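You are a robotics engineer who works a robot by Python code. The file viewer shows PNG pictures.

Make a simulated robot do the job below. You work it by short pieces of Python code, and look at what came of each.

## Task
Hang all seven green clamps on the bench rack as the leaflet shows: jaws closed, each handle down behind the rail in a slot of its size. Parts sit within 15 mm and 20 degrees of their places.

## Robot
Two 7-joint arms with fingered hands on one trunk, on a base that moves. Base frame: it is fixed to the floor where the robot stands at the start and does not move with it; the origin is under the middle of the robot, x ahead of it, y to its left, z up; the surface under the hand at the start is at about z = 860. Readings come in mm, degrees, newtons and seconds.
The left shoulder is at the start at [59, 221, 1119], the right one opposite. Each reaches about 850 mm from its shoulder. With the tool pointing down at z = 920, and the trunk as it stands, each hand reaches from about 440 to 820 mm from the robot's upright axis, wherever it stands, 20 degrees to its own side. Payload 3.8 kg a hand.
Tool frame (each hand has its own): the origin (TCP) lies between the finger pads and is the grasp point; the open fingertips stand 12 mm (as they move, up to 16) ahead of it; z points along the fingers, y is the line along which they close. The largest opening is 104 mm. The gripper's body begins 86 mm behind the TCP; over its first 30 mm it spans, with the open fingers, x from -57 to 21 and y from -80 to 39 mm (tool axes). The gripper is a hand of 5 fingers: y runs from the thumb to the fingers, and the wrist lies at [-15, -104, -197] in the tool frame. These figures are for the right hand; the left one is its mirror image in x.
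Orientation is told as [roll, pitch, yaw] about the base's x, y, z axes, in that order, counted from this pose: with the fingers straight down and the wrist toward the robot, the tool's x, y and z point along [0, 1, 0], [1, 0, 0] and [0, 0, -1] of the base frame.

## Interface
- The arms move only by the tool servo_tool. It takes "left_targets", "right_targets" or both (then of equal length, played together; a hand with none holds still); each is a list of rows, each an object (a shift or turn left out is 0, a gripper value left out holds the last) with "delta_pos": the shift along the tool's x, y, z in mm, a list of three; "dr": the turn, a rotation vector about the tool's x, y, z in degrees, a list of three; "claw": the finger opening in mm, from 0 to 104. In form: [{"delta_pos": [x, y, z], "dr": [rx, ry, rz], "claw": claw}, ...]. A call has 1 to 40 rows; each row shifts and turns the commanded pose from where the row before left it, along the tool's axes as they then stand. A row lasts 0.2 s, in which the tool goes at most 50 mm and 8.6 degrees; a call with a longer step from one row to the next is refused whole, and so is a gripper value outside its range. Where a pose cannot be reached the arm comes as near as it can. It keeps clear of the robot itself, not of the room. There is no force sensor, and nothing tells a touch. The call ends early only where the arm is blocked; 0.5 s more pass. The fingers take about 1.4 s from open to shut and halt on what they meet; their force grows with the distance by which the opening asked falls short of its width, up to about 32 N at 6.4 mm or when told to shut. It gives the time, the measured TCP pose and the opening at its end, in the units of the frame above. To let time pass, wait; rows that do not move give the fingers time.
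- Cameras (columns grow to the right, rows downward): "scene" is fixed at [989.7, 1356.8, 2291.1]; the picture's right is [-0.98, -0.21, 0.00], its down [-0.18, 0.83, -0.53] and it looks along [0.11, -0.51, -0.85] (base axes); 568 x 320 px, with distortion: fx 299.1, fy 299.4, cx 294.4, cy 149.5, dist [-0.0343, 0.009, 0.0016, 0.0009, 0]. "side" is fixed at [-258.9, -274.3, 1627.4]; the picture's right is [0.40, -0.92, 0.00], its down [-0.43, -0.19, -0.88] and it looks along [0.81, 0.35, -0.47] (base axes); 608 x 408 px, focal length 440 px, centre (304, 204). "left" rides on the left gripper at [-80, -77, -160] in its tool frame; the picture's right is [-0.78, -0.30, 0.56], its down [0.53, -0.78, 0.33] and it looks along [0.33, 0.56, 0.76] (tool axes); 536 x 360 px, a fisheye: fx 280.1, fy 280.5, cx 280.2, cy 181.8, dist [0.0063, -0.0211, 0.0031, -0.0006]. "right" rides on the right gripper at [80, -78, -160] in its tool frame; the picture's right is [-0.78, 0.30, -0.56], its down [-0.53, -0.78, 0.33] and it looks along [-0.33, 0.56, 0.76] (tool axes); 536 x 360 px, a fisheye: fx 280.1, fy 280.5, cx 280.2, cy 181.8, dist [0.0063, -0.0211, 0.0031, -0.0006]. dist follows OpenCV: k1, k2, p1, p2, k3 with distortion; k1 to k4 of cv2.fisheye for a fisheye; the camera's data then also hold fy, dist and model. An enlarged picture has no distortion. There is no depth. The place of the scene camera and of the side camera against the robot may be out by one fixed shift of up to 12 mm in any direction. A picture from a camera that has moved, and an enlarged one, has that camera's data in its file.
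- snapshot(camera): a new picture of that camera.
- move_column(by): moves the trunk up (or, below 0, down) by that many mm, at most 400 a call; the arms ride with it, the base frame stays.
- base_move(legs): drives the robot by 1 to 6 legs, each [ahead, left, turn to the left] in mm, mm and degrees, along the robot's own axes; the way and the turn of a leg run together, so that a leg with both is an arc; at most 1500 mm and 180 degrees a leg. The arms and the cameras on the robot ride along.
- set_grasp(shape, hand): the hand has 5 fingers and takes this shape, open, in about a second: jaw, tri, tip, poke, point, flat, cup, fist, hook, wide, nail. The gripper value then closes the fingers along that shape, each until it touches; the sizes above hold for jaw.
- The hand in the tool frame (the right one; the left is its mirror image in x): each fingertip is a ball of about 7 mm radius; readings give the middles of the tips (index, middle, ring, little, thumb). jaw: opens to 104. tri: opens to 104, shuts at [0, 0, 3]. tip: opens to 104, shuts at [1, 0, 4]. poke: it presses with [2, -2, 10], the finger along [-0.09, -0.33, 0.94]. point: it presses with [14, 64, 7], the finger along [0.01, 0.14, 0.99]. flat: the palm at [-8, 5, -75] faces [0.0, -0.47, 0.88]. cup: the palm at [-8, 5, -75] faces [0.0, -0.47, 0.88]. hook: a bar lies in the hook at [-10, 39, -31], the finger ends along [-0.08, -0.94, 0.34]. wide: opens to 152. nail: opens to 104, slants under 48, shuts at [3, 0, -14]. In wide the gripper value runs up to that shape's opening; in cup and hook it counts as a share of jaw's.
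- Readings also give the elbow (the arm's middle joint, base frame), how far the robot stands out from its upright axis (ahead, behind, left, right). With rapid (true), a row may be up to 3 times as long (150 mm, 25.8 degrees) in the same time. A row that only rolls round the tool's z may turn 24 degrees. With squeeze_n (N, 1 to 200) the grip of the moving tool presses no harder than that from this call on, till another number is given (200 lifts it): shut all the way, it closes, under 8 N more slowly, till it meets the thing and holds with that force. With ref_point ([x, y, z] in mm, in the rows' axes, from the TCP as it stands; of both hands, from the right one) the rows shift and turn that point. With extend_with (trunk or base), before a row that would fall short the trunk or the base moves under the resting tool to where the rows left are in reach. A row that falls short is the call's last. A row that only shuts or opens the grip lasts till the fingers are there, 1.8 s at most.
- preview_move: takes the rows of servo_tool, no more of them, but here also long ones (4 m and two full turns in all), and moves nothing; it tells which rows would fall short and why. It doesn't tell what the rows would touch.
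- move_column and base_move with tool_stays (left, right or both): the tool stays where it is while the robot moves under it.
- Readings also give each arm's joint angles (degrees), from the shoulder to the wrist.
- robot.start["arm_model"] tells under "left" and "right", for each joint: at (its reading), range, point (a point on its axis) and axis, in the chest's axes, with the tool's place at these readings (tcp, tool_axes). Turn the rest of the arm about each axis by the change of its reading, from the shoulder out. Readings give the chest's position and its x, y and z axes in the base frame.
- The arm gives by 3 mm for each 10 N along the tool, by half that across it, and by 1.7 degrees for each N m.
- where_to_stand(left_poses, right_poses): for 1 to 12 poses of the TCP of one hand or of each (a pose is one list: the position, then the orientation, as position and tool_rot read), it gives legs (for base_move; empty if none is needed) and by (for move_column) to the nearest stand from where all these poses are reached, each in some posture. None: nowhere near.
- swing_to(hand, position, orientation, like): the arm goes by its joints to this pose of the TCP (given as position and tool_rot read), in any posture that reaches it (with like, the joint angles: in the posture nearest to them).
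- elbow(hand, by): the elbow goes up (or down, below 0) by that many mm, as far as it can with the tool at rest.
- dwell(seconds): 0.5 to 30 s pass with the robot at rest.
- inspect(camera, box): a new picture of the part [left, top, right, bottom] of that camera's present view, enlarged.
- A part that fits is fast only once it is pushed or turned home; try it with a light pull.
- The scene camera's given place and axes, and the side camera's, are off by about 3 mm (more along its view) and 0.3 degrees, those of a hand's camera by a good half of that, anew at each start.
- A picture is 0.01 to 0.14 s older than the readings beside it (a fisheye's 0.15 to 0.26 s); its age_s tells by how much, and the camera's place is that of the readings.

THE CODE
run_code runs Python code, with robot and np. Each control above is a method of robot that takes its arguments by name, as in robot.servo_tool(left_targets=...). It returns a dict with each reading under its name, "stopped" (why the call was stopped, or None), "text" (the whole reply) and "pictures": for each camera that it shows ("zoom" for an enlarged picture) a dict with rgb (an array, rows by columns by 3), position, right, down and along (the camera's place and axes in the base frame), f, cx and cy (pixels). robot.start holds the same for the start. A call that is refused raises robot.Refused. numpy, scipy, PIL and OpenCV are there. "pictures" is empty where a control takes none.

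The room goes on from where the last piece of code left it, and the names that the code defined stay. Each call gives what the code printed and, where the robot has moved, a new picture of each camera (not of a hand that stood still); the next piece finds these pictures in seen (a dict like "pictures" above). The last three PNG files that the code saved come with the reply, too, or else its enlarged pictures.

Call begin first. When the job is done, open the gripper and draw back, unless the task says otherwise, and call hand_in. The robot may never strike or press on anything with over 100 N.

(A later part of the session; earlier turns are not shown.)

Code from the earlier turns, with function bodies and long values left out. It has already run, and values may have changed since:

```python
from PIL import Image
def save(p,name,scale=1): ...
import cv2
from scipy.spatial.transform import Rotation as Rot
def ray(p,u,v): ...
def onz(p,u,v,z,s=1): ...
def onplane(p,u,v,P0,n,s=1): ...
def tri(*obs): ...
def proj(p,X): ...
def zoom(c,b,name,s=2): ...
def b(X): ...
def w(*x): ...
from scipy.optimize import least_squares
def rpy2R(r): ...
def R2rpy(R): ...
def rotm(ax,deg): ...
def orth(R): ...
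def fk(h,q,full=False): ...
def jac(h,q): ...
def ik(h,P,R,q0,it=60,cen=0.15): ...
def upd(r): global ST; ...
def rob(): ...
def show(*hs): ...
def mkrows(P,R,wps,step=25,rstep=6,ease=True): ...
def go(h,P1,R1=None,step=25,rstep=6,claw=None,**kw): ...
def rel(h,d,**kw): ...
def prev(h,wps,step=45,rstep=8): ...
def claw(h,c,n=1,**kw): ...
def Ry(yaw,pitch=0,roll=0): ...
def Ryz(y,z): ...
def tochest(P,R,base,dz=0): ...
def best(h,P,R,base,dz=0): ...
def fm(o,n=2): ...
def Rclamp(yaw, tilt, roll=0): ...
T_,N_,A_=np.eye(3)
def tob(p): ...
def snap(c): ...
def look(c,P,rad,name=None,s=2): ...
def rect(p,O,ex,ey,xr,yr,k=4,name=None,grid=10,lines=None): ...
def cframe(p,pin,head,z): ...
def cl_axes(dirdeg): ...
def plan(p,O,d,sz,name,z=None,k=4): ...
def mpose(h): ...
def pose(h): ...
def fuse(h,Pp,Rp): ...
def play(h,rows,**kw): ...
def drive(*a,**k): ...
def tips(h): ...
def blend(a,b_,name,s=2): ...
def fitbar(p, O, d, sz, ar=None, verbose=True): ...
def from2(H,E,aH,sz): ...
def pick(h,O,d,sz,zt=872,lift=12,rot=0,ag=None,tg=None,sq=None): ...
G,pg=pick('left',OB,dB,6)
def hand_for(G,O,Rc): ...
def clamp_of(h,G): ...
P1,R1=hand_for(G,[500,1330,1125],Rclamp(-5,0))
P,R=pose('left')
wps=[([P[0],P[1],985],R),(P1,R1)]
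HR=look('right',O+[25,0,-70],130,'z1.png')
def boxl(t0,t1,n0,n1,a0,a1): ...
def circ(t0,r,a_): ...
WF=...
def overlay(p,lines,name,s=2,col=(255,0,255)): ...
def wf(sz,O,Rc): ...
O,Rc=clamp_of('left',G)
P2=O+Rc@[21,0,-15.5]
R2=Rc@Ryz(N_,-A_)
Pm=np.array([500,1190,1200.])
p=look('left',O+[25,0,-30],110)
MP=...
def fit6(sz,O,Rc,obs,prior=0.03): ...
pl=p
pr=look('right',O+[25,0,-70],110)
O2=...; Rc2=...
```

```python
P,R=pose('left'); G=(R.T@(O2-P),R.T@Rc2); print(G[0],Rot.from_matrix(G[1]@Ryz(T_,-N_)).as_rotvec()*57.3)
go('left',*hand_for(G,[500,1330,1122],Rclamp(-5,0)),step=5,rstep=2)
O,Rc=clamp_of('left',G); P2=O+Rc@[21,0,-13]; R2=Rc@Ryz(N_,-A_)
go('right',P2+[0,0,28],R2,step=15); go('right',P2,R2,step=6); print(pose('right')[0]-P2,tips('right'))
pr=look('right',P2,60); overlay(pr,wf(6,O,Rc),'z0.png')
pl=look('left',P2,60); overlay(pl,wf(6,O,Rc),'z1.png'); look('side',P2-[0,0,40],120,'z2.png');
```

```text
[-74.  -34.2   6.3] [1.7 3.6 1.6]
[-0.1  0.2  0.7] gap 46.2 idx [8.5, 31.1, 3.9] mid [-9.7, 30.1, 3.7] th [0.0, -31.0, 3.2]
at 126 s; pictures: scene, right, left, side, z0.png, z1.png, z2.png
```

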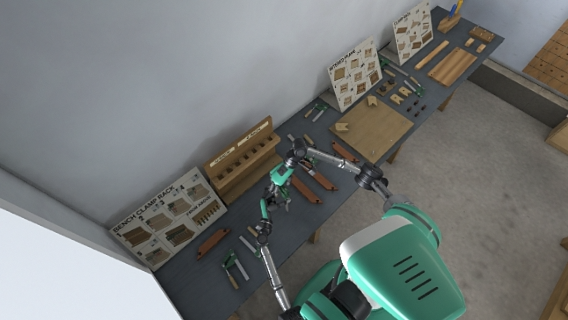

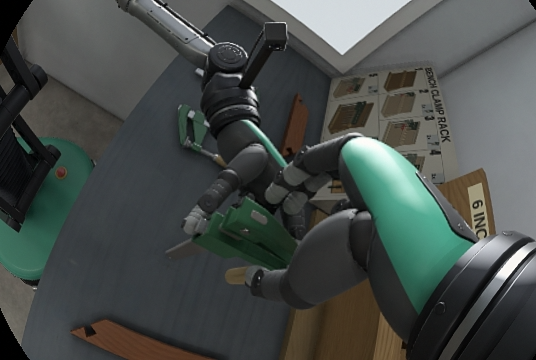

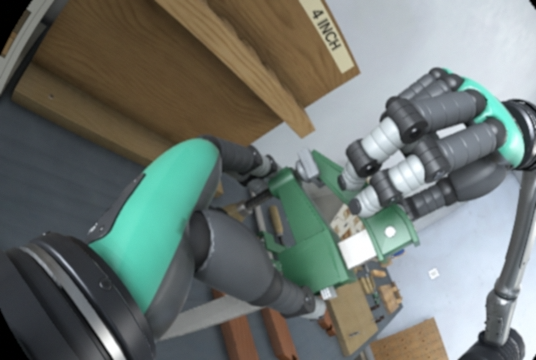

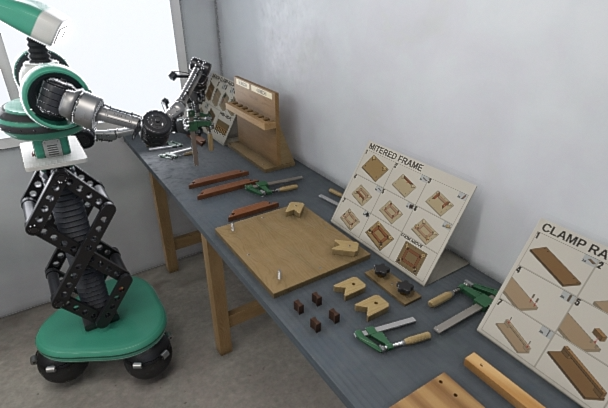

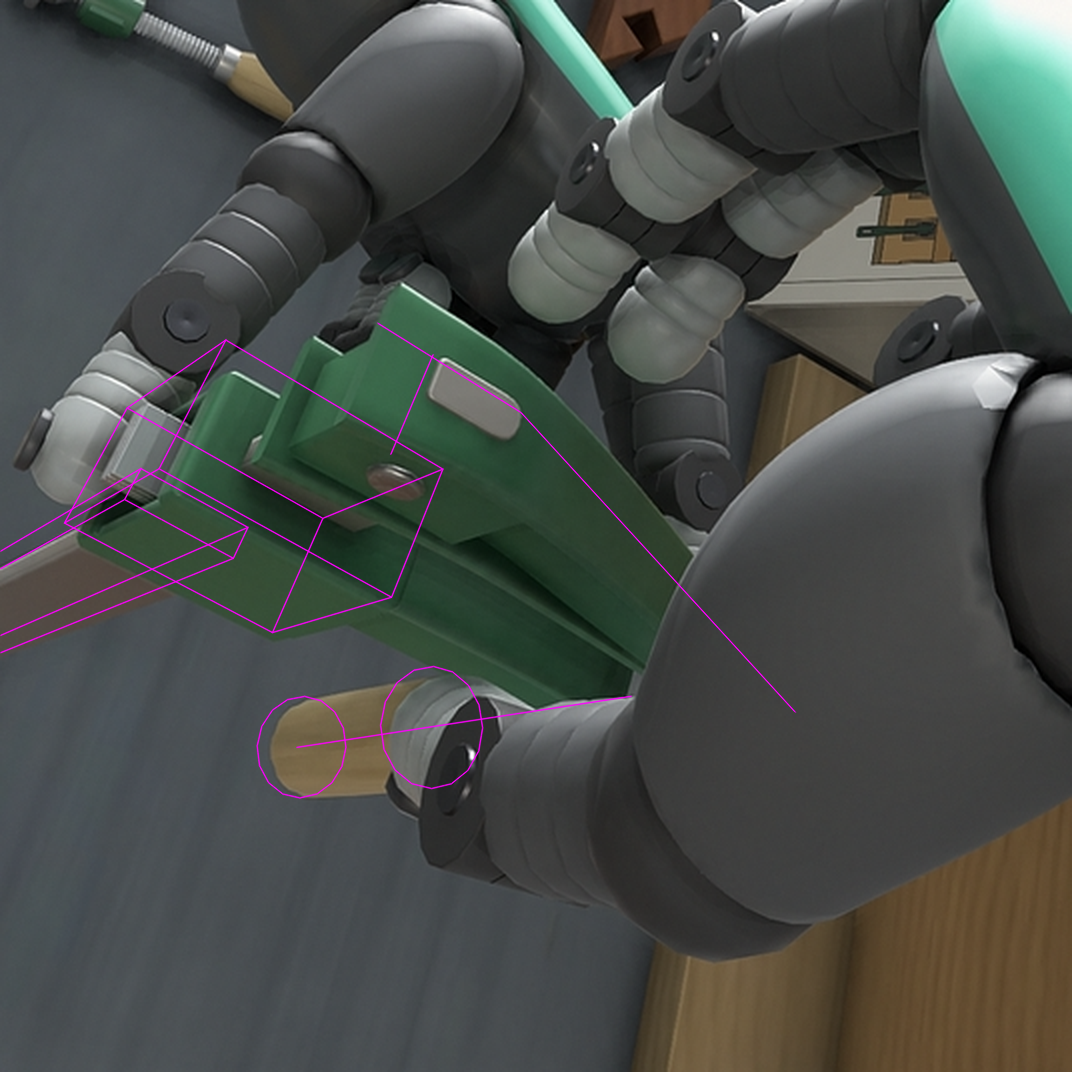

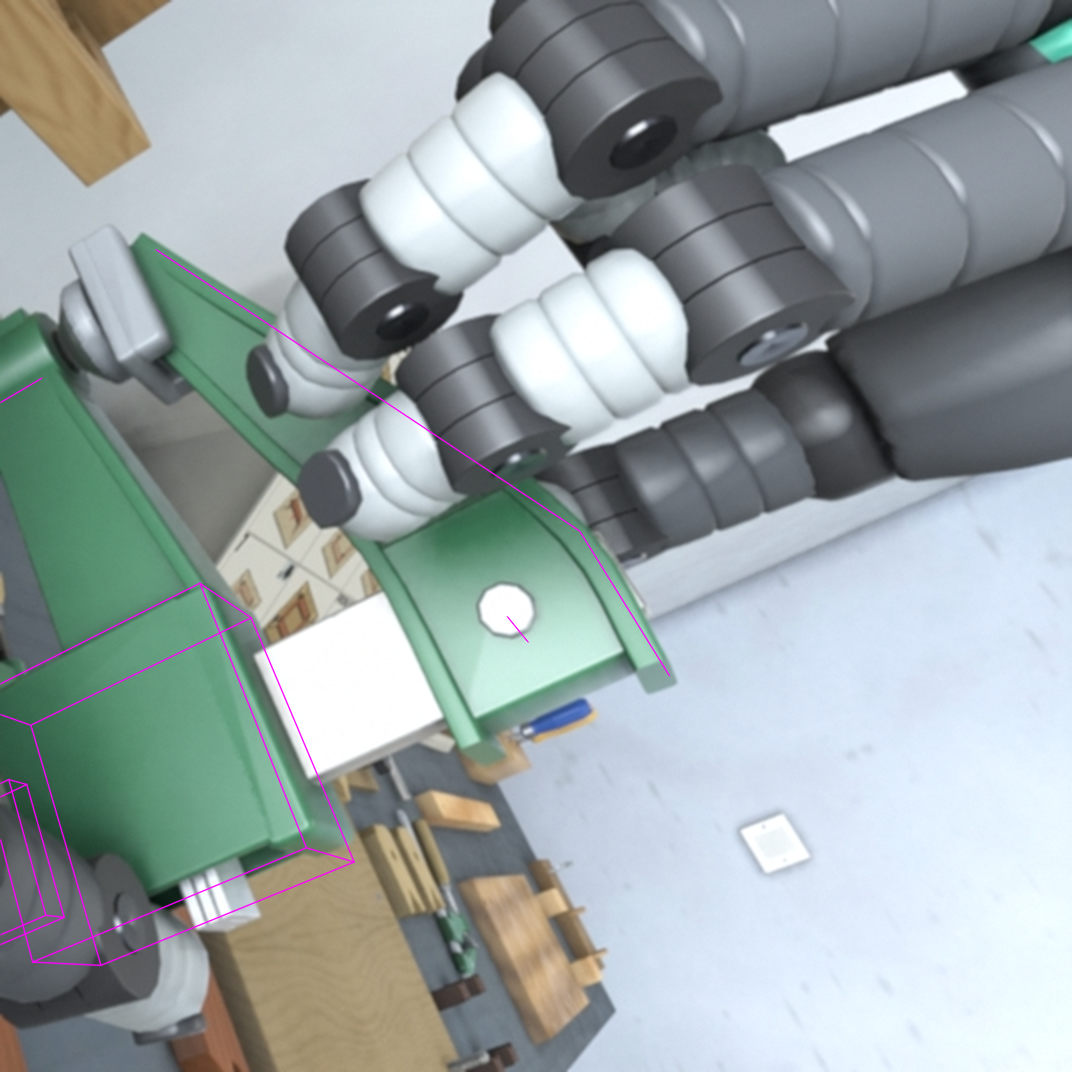

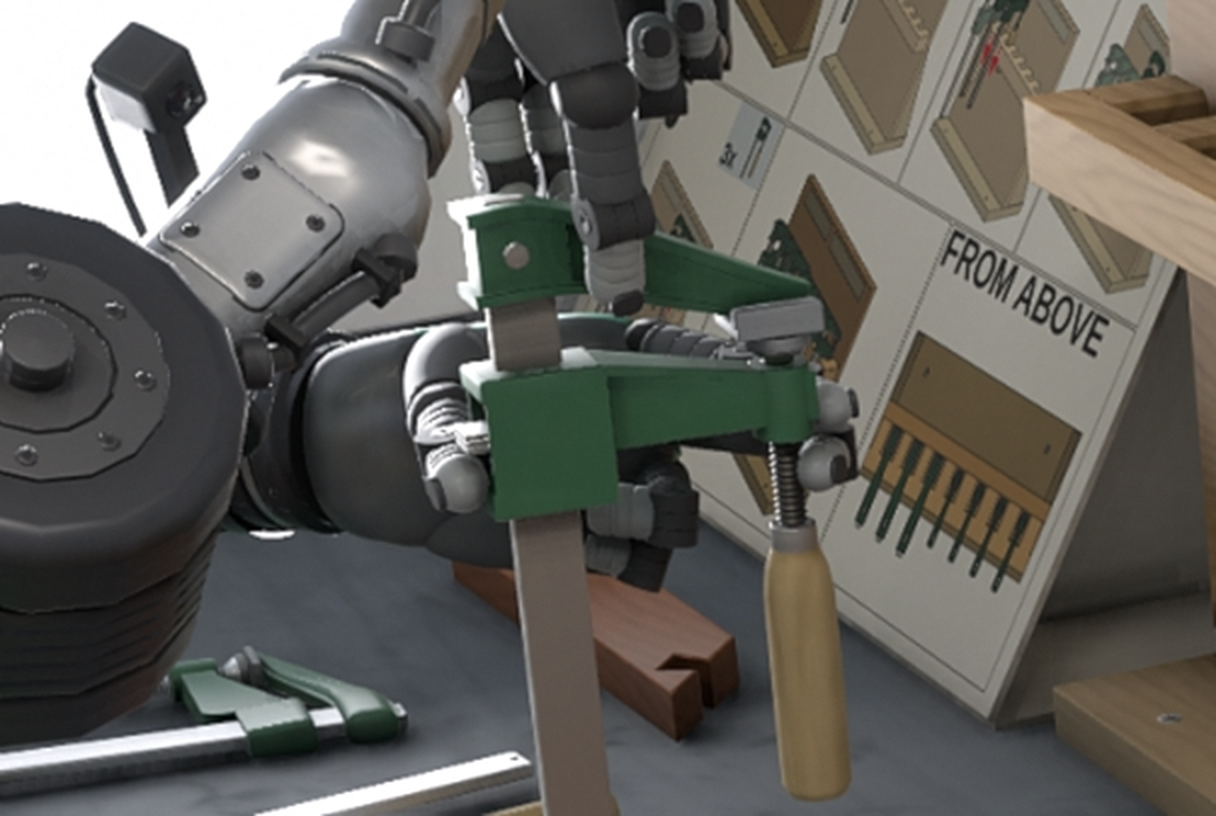

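```python
p0=snap('right')
claw('right',22); print(tips('right')); claw('right',0,n=3); print(tips('right'))
p1=snap('right'); look('left',P2,60,'z1.png')
claw('left',96,n=2); print('L',tips('left'),'R',tips('right')); 
claw('left',104,n=4); print('L',tips('left'),'R',tips('right')); p2=snap('right')
def blend2(ps,name='z0.png',s=1.5):
    im=[]
    for x,y in zip(ps[:-1],ps[1:]):
        ga=cv2.cvtColor(np.asarray(x['rgb']),cv2.COLOR_RGB2GRAY); gb=cv2.cvtColor(np.asarray(y['rgb']),cv2.COLOR_RGB2GRAY); im.append(np.dstack([ga,gb,gb]))
    save({'rgb':np.vstack(im)},name,s)
blend2([p0,p1,p2]); look('side',P2-[0,0,90],160,'z2.png');
```

```text
gap 19.5 idx [8.8, 19.6, 3.4] mid [-8.2, 18.9, 4.1] th [0.6, -20.9, 4.7]
gap 7.9 idx [2.9, 11.1, 4.0] mid [-10.9, 11.5, 3.2] th [-1.4, -13.3, 3.4]
L gap 97.2 idx [-8.7, 55.9, 3.2] mid [8.6, 52.3, 5.4] th [1.2, -56.1, 1.9] R gap 7.0 idx [4.1, 10.7, 4.7] mid [-11.1, 10.8, 3.4] th [-0.3, -13.6, 3.8]
L gap 95.3 idx [-9.3, 58.6, 3.4] mid [8.4, 58.2, 4.1] th [-0.6, -58.5, 1.1] R gap 5.4 idx [7.4, 11.4, 4.1] mid [-5.3, 9.7, 2.7] th [3.0, -13.3, 3.3]
at 136 s; pictures: scene, right, side, z1.png, z0.png, z2.png
```

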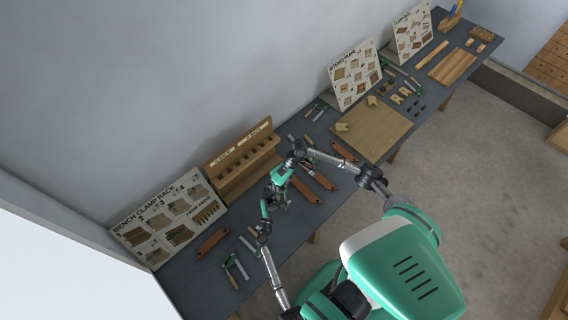

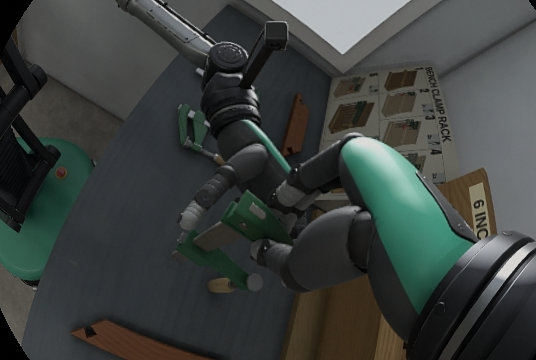

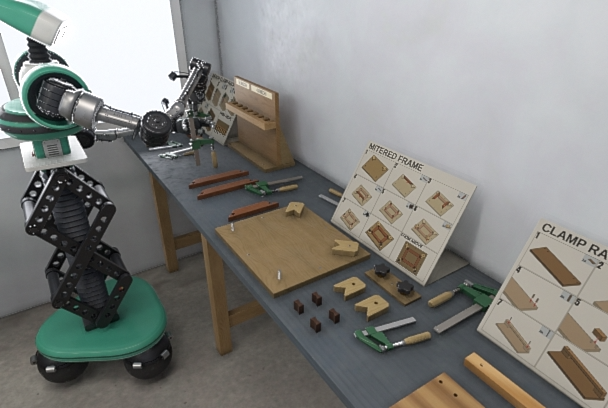

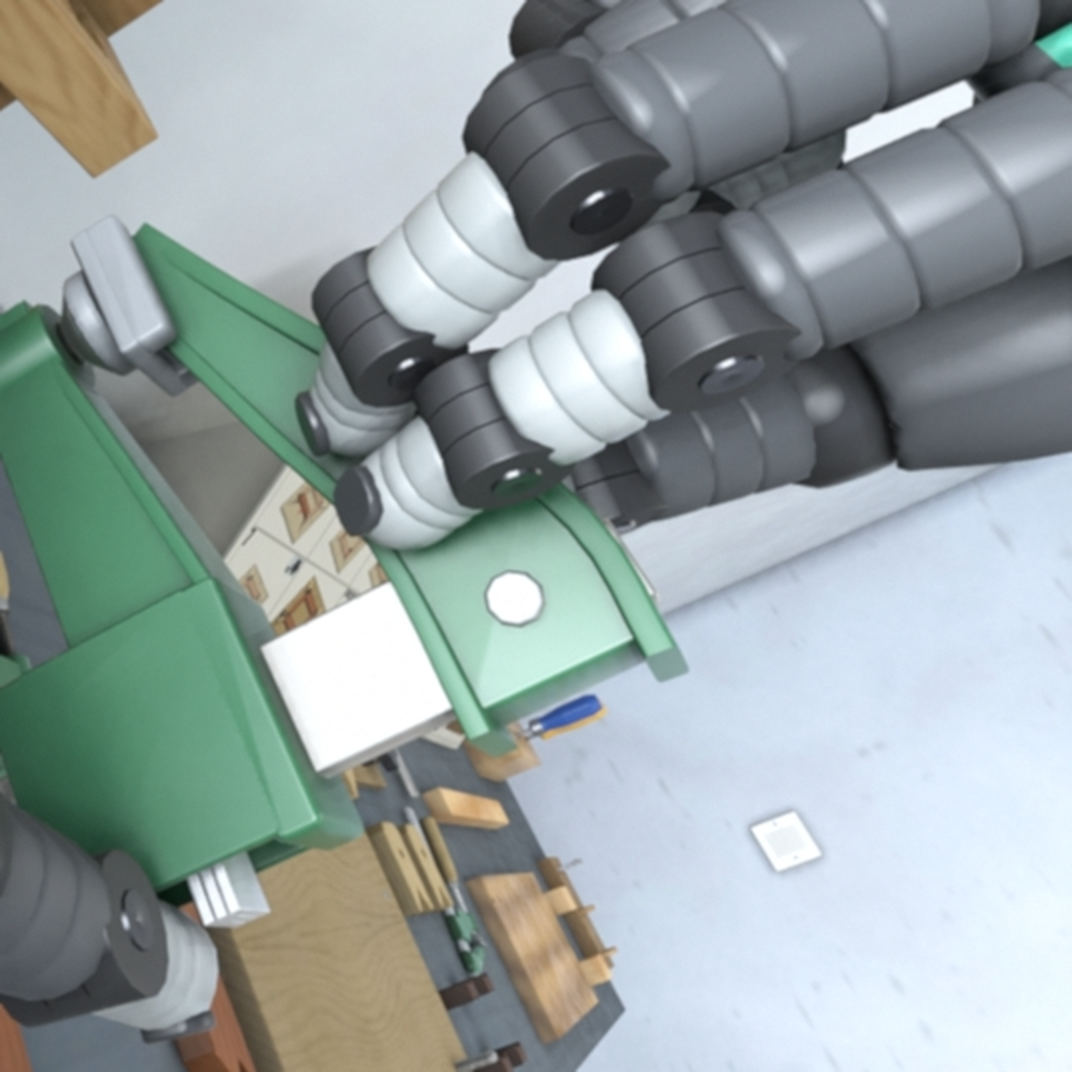

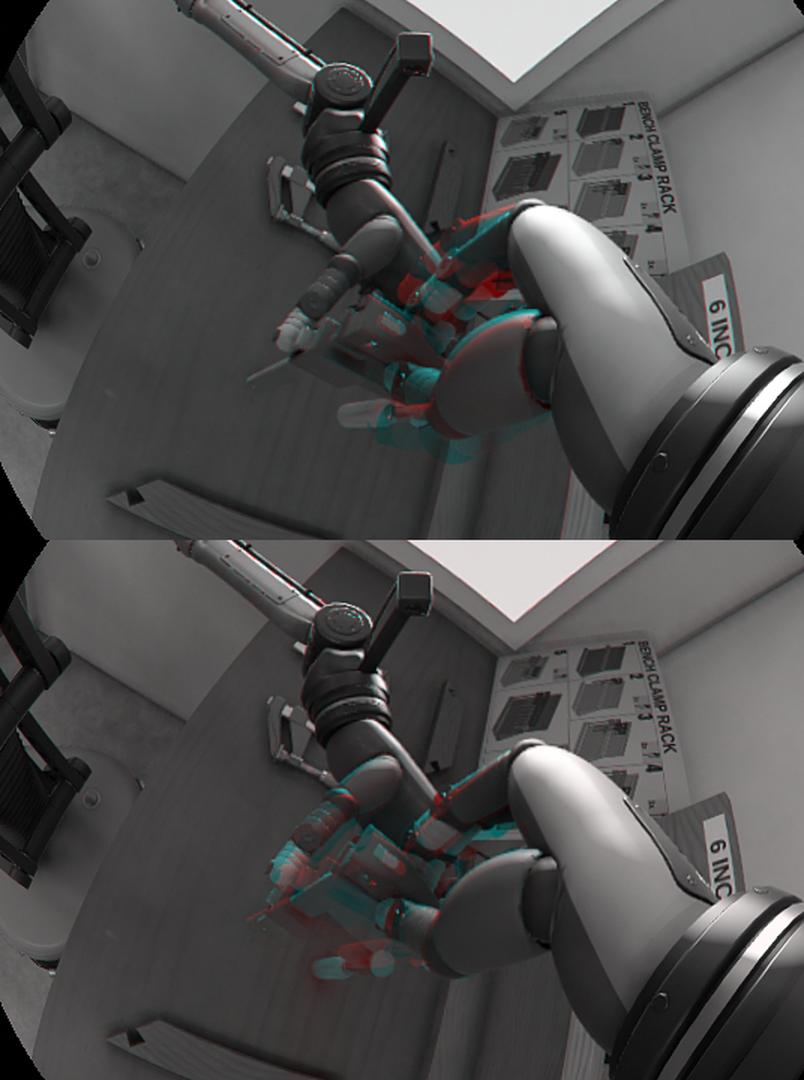

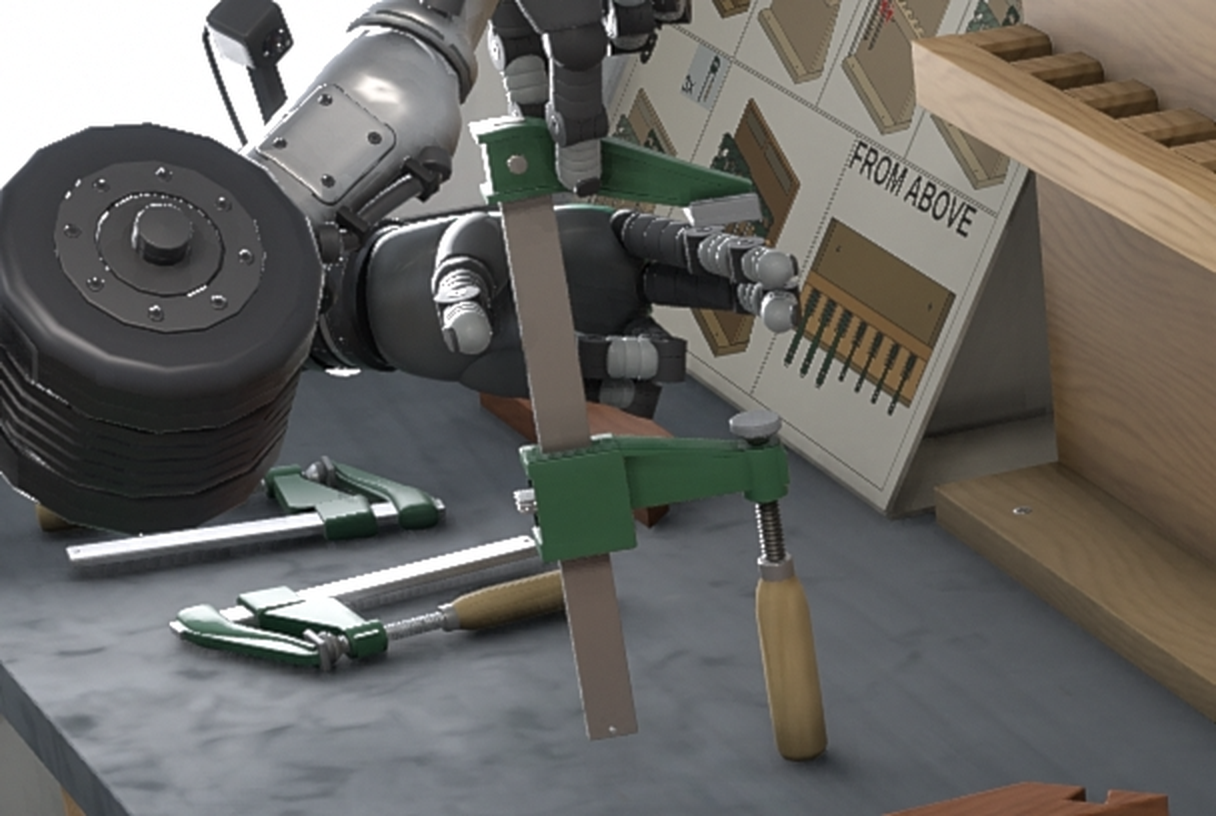

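```python
P,R=pose('right')
for k,a_,b_ in [('DIP',(586,162),(520,463)),('PIP',(700,55),(772,347))]:
    X,e=tri((pr,*a_,2),(pl,*b_,2)); print(k,R.T@(X-P),e)
qr=look('right',P+[0,0,-60],110,'z0.png'); ql=look('left',P+[0,0,-30],90,'z1.png'); qs=look('scene',P+[0,0,-60],130,'z2.png'); show()
```

```text
DIP [ 15.4  36.5 -10.1] [0.2, 0.2]
PIP [ 17.3  40.  -34.8] [0.2, 0.2]
t 135.7 robot [  15.  1378.9   -0.1] chest [  -2.2 1378.9 1276.9] travel [-348.0, 108.0] out [591.0, 382.0, 356.0, 408.0]
left [ 531.8 1330.1 1047. ] rpy [-93.6   1.7  -3.3] gap 95.3 q [ 15.  11. -21.  91.  96. -35.  16.] elbow [ 131. 1643.  999.]
right [ 520.5 1328.5 1110.7] rpy [-0.2 -0.2 85.2] gap 5.4 q [ 63.  26. -42.  86.  82. -90. -38.] elbow [ 287. 1047. 1163.]
at 140 s; pictures: z0.png, z1.png, z2.png
```

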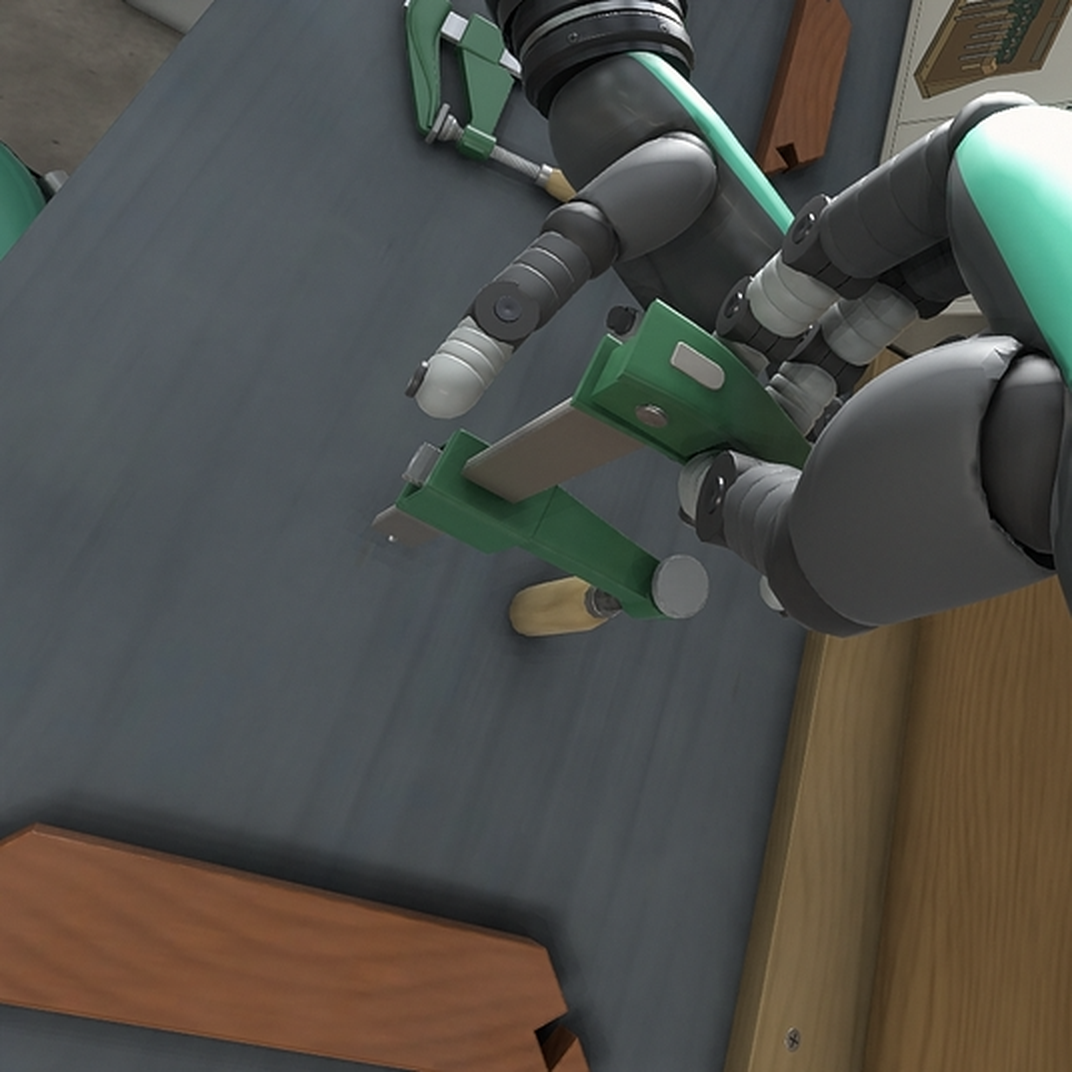

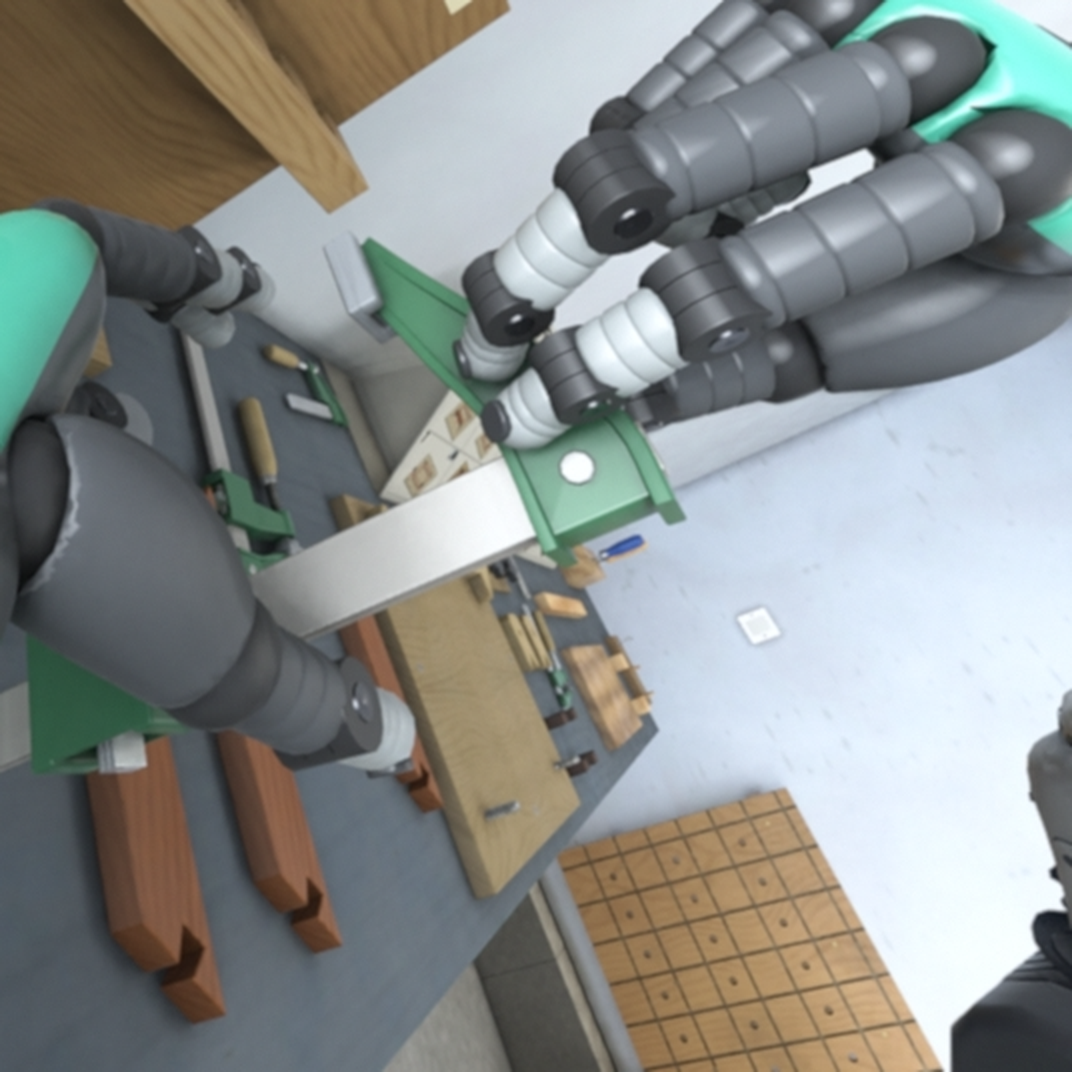

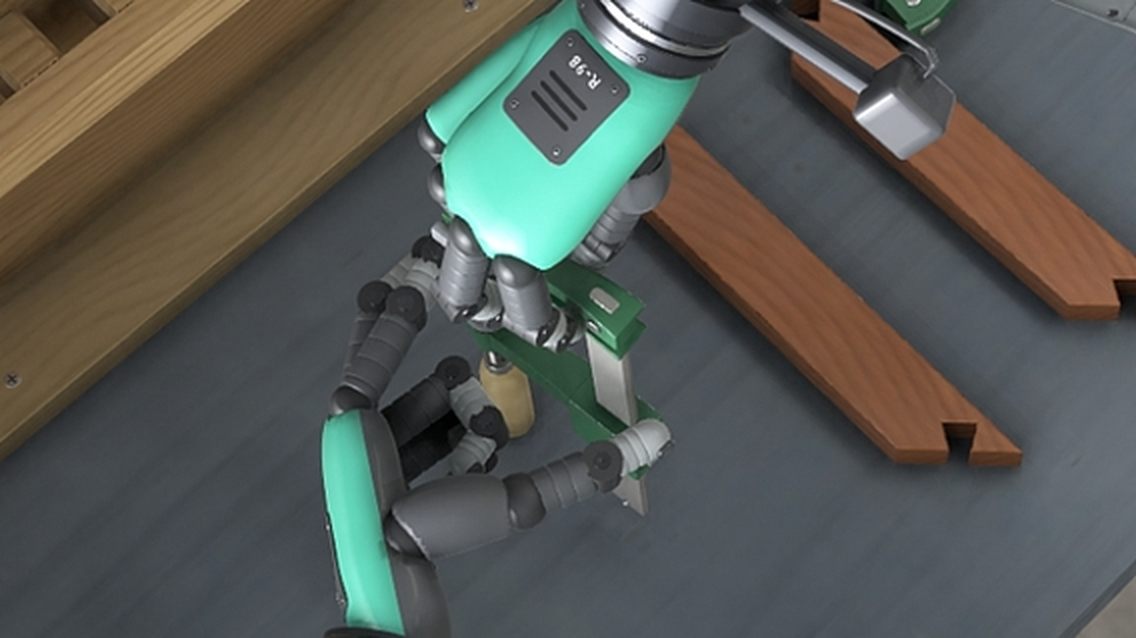

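```python
Oa,Ra=fit6(6,O,Rc,[(qr,'riv-',651,415),(qr,'top',697,365),(qr,'pin-',391,538),(ql,'riv+',576,467),(qr,(82,0,-33),815,520)][:4]+[(ql,(82,0,-33),371,243),(qr,(71,0,-43-75),680,586)])
s_=(Oa+Ra@[71,0,-187])[2]-860; print('slide',s_)
PL,RL=pose('left'); go('left',PL+[0,45,0],RL,step=8)
Pt,Rt=hand_for((np.array([-77,-33.5,3.]),Ryz(T_,-N_).T),Oa-s_*Ra[:,2],Ra); print(Pt,R2rpy(Rt))
print(prev('left',[(Pt+45*Ra[:,1],Rt),(Pt,Rt)]))
go('left',Pt+45*Ra[:,1],Rt,step=12); show('left')
Os=Oa-s_*Ra[:,2]
ql=look('left',Os+Ra@[30,0,-60],100); overlay(ql,wf(6,Os,Ra)[6:],'z0.png')
qr=look('right',P+[0,0,-60],110); overlay(qr,wf(6,Os,Ra)[6:],'z1.png'); look('side',P2-[0,0,110],160,'z2.png');
```

```text
O [ 502.9 1330.5 1119.7] rpy [-1.2 -1.3 -7.3] res [0.4 0.4 0.8 0.6 1.2 1.8]
slide 74.50657624265898
[ 539.7 1325.5  969. ] [-91.2  -1.3  -7.3]
every row is in reach
left fingertips at the last pose, as now bent (base frame): [[1219.0, 775.0, 980.0], [1218.0, 774.0, 962.0], [1207.0, 861.0, 943.0], [1210.0, 866.0, 932.0], [1131.0, 853.0, 968.0]]
t 146.3 robot [  15.  1378.9   -0.1] chest [  -2.2 1378.8 1277.6] travel [-348.0, 108.0] out [608.0, 382.0, 356.0, 408.0]
left [ 545.4 1370.2  967.9] rpy [-91.3  -1.3  -7.3] gap 95.3 q [ 19.  10. -17.  70. 112. -48. -10.] elbow [ 151. 1641. 1010.]
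at 148 s; pictures: scene, left, side, z0.png, z1.png, z2.png
```

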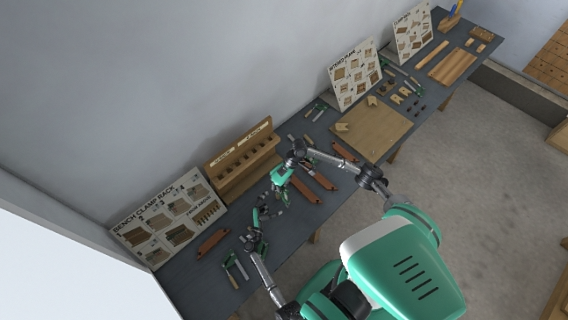

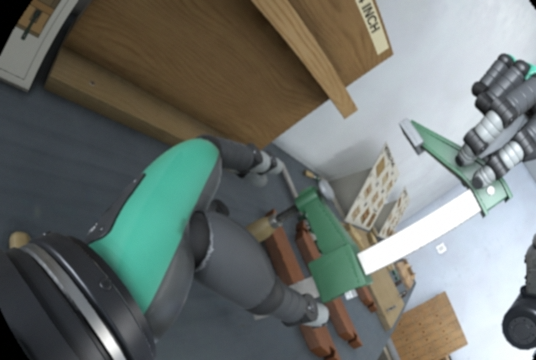

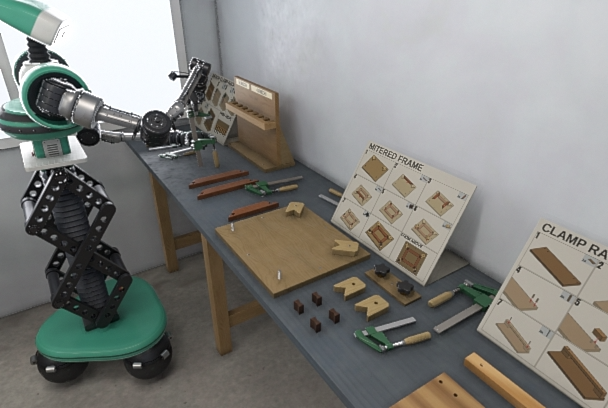

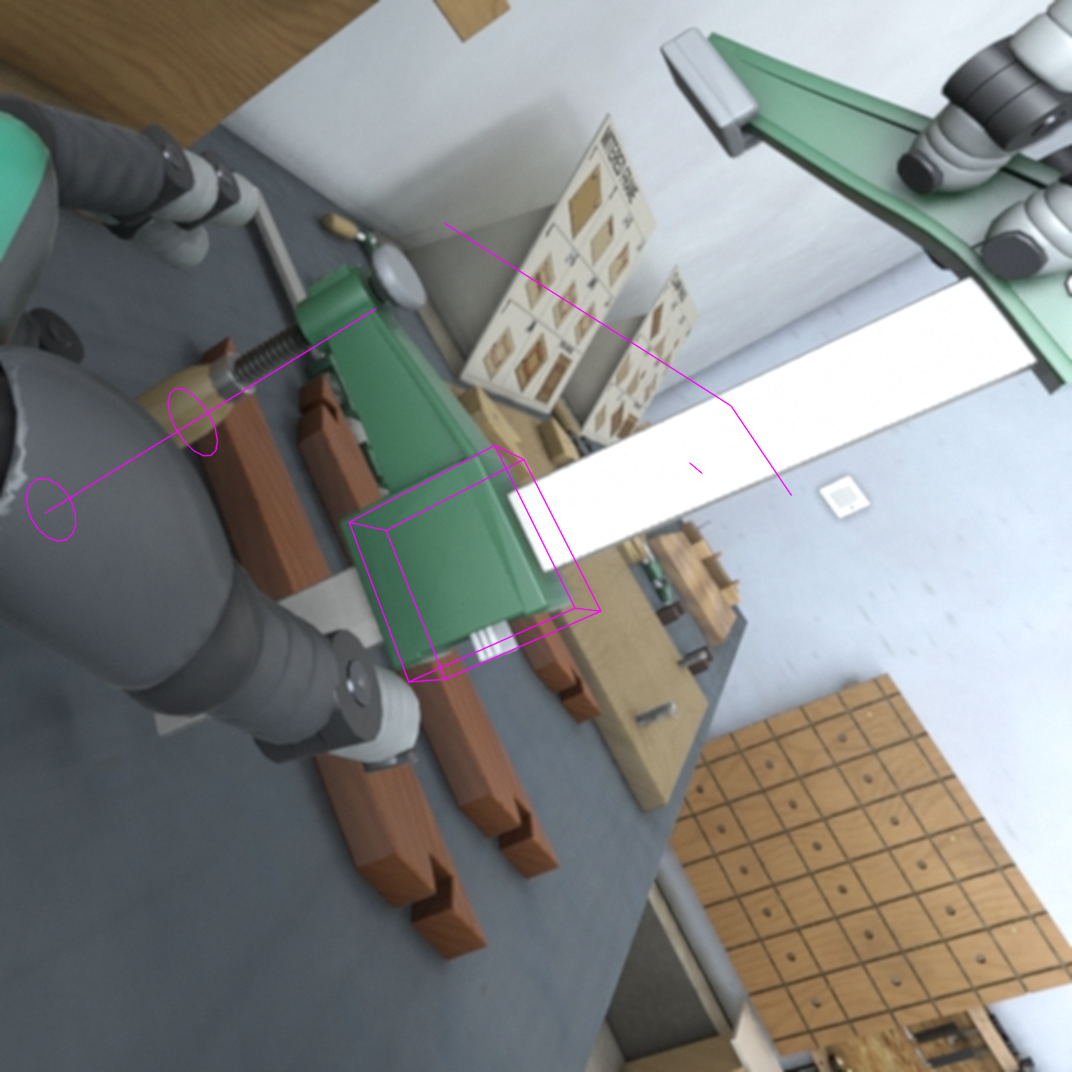

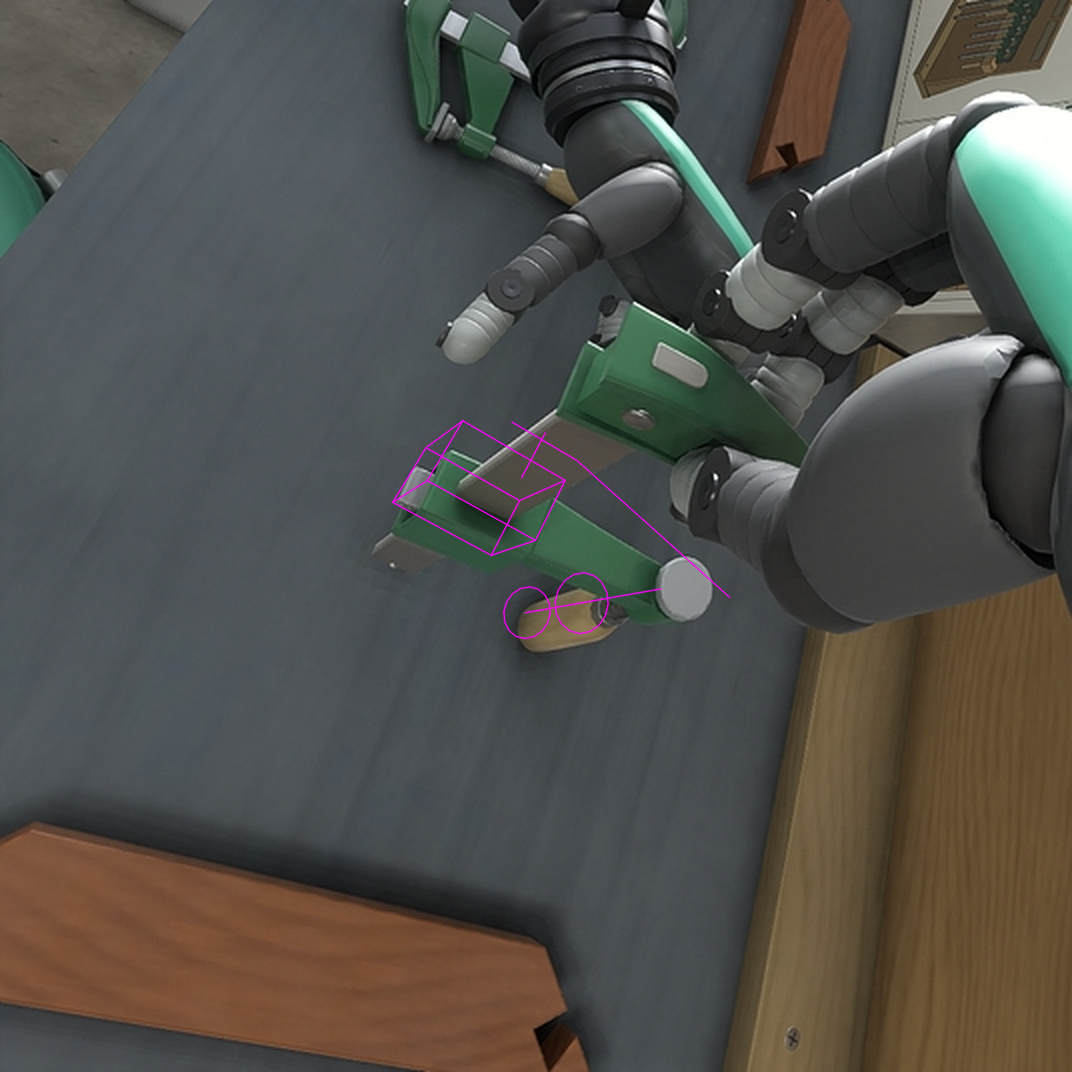

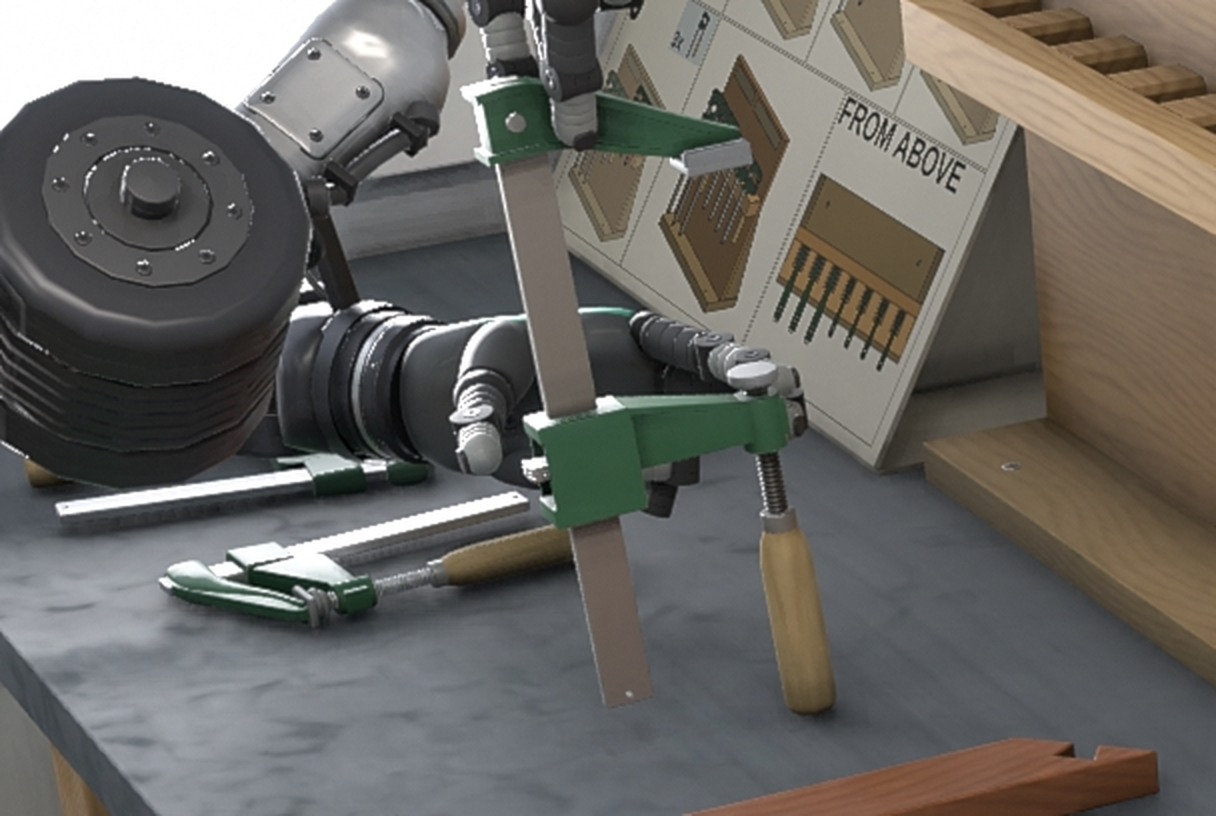

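```python
s0=73
Oa,Ra=fit6(6,Oa,Ra,[(qr,'riv-',638,418),(qr,'top',680,365),(qr,'pin-',393,566),(ql,(82,0,-33),714,37),(qr,(71,0,-43-s0),685,589),(ql,(71,0,-43-s0),398,277),(ql,(20.5,10,-85-s0),341,520),(ql,(71,0,-105-s0),228,377)])
s_=(Oa+Ra@[71,0,-187])[2]-860; print('slide',s_); Os=Oa-s0*Ra[:,2]
Pt,Rt=hand_for((np.array([-77,-33.5,3.]),Ryz(T_,-N_).T),Os,Ra); print(Pt,R2rpy(Rt))
P,R=pose('left'); play('left',mkrows(P,R,[(Pt+30*Ra[:,1],Rt),(Pt,Rt)],step=8,rstep=3)); print(tips('left'),'R',tips('right'))
ql=look('left',Os+Ra@[30,0,-60],100); overlay(ql,wf(6,Os,Ra)[6:],'z0.png')
qr=look('right',P2+[0,0,-100],110,'z1.png'); look('side',P2-[0,0,110],160,'z2.png');
```

```text
O [ 501.7 1331.3 1113.3] rpy [-3.6 -3.2 -2.5] res [0.4 0.8 0.8 5.2 3.2 4.5 1.5 1.8]
slide 70.831032978351
[ 543.1 1323.1  965.4] [-93.6  -3.2  -2.5]
gap 95.3 idx [-9.3, 58.6, 3.4] mid [8.4, 58.2, 4.1] th [0.5, -60.1, 1.1] R gap 5.7 idx [8.1, 11.5, 4.4] mid [-8.7, 10.4, 3.8] th [-0.5, -12.6, 2.9]
at 154 s; pictures: scene, left, side, z0.png, z1.png, z2.png
```

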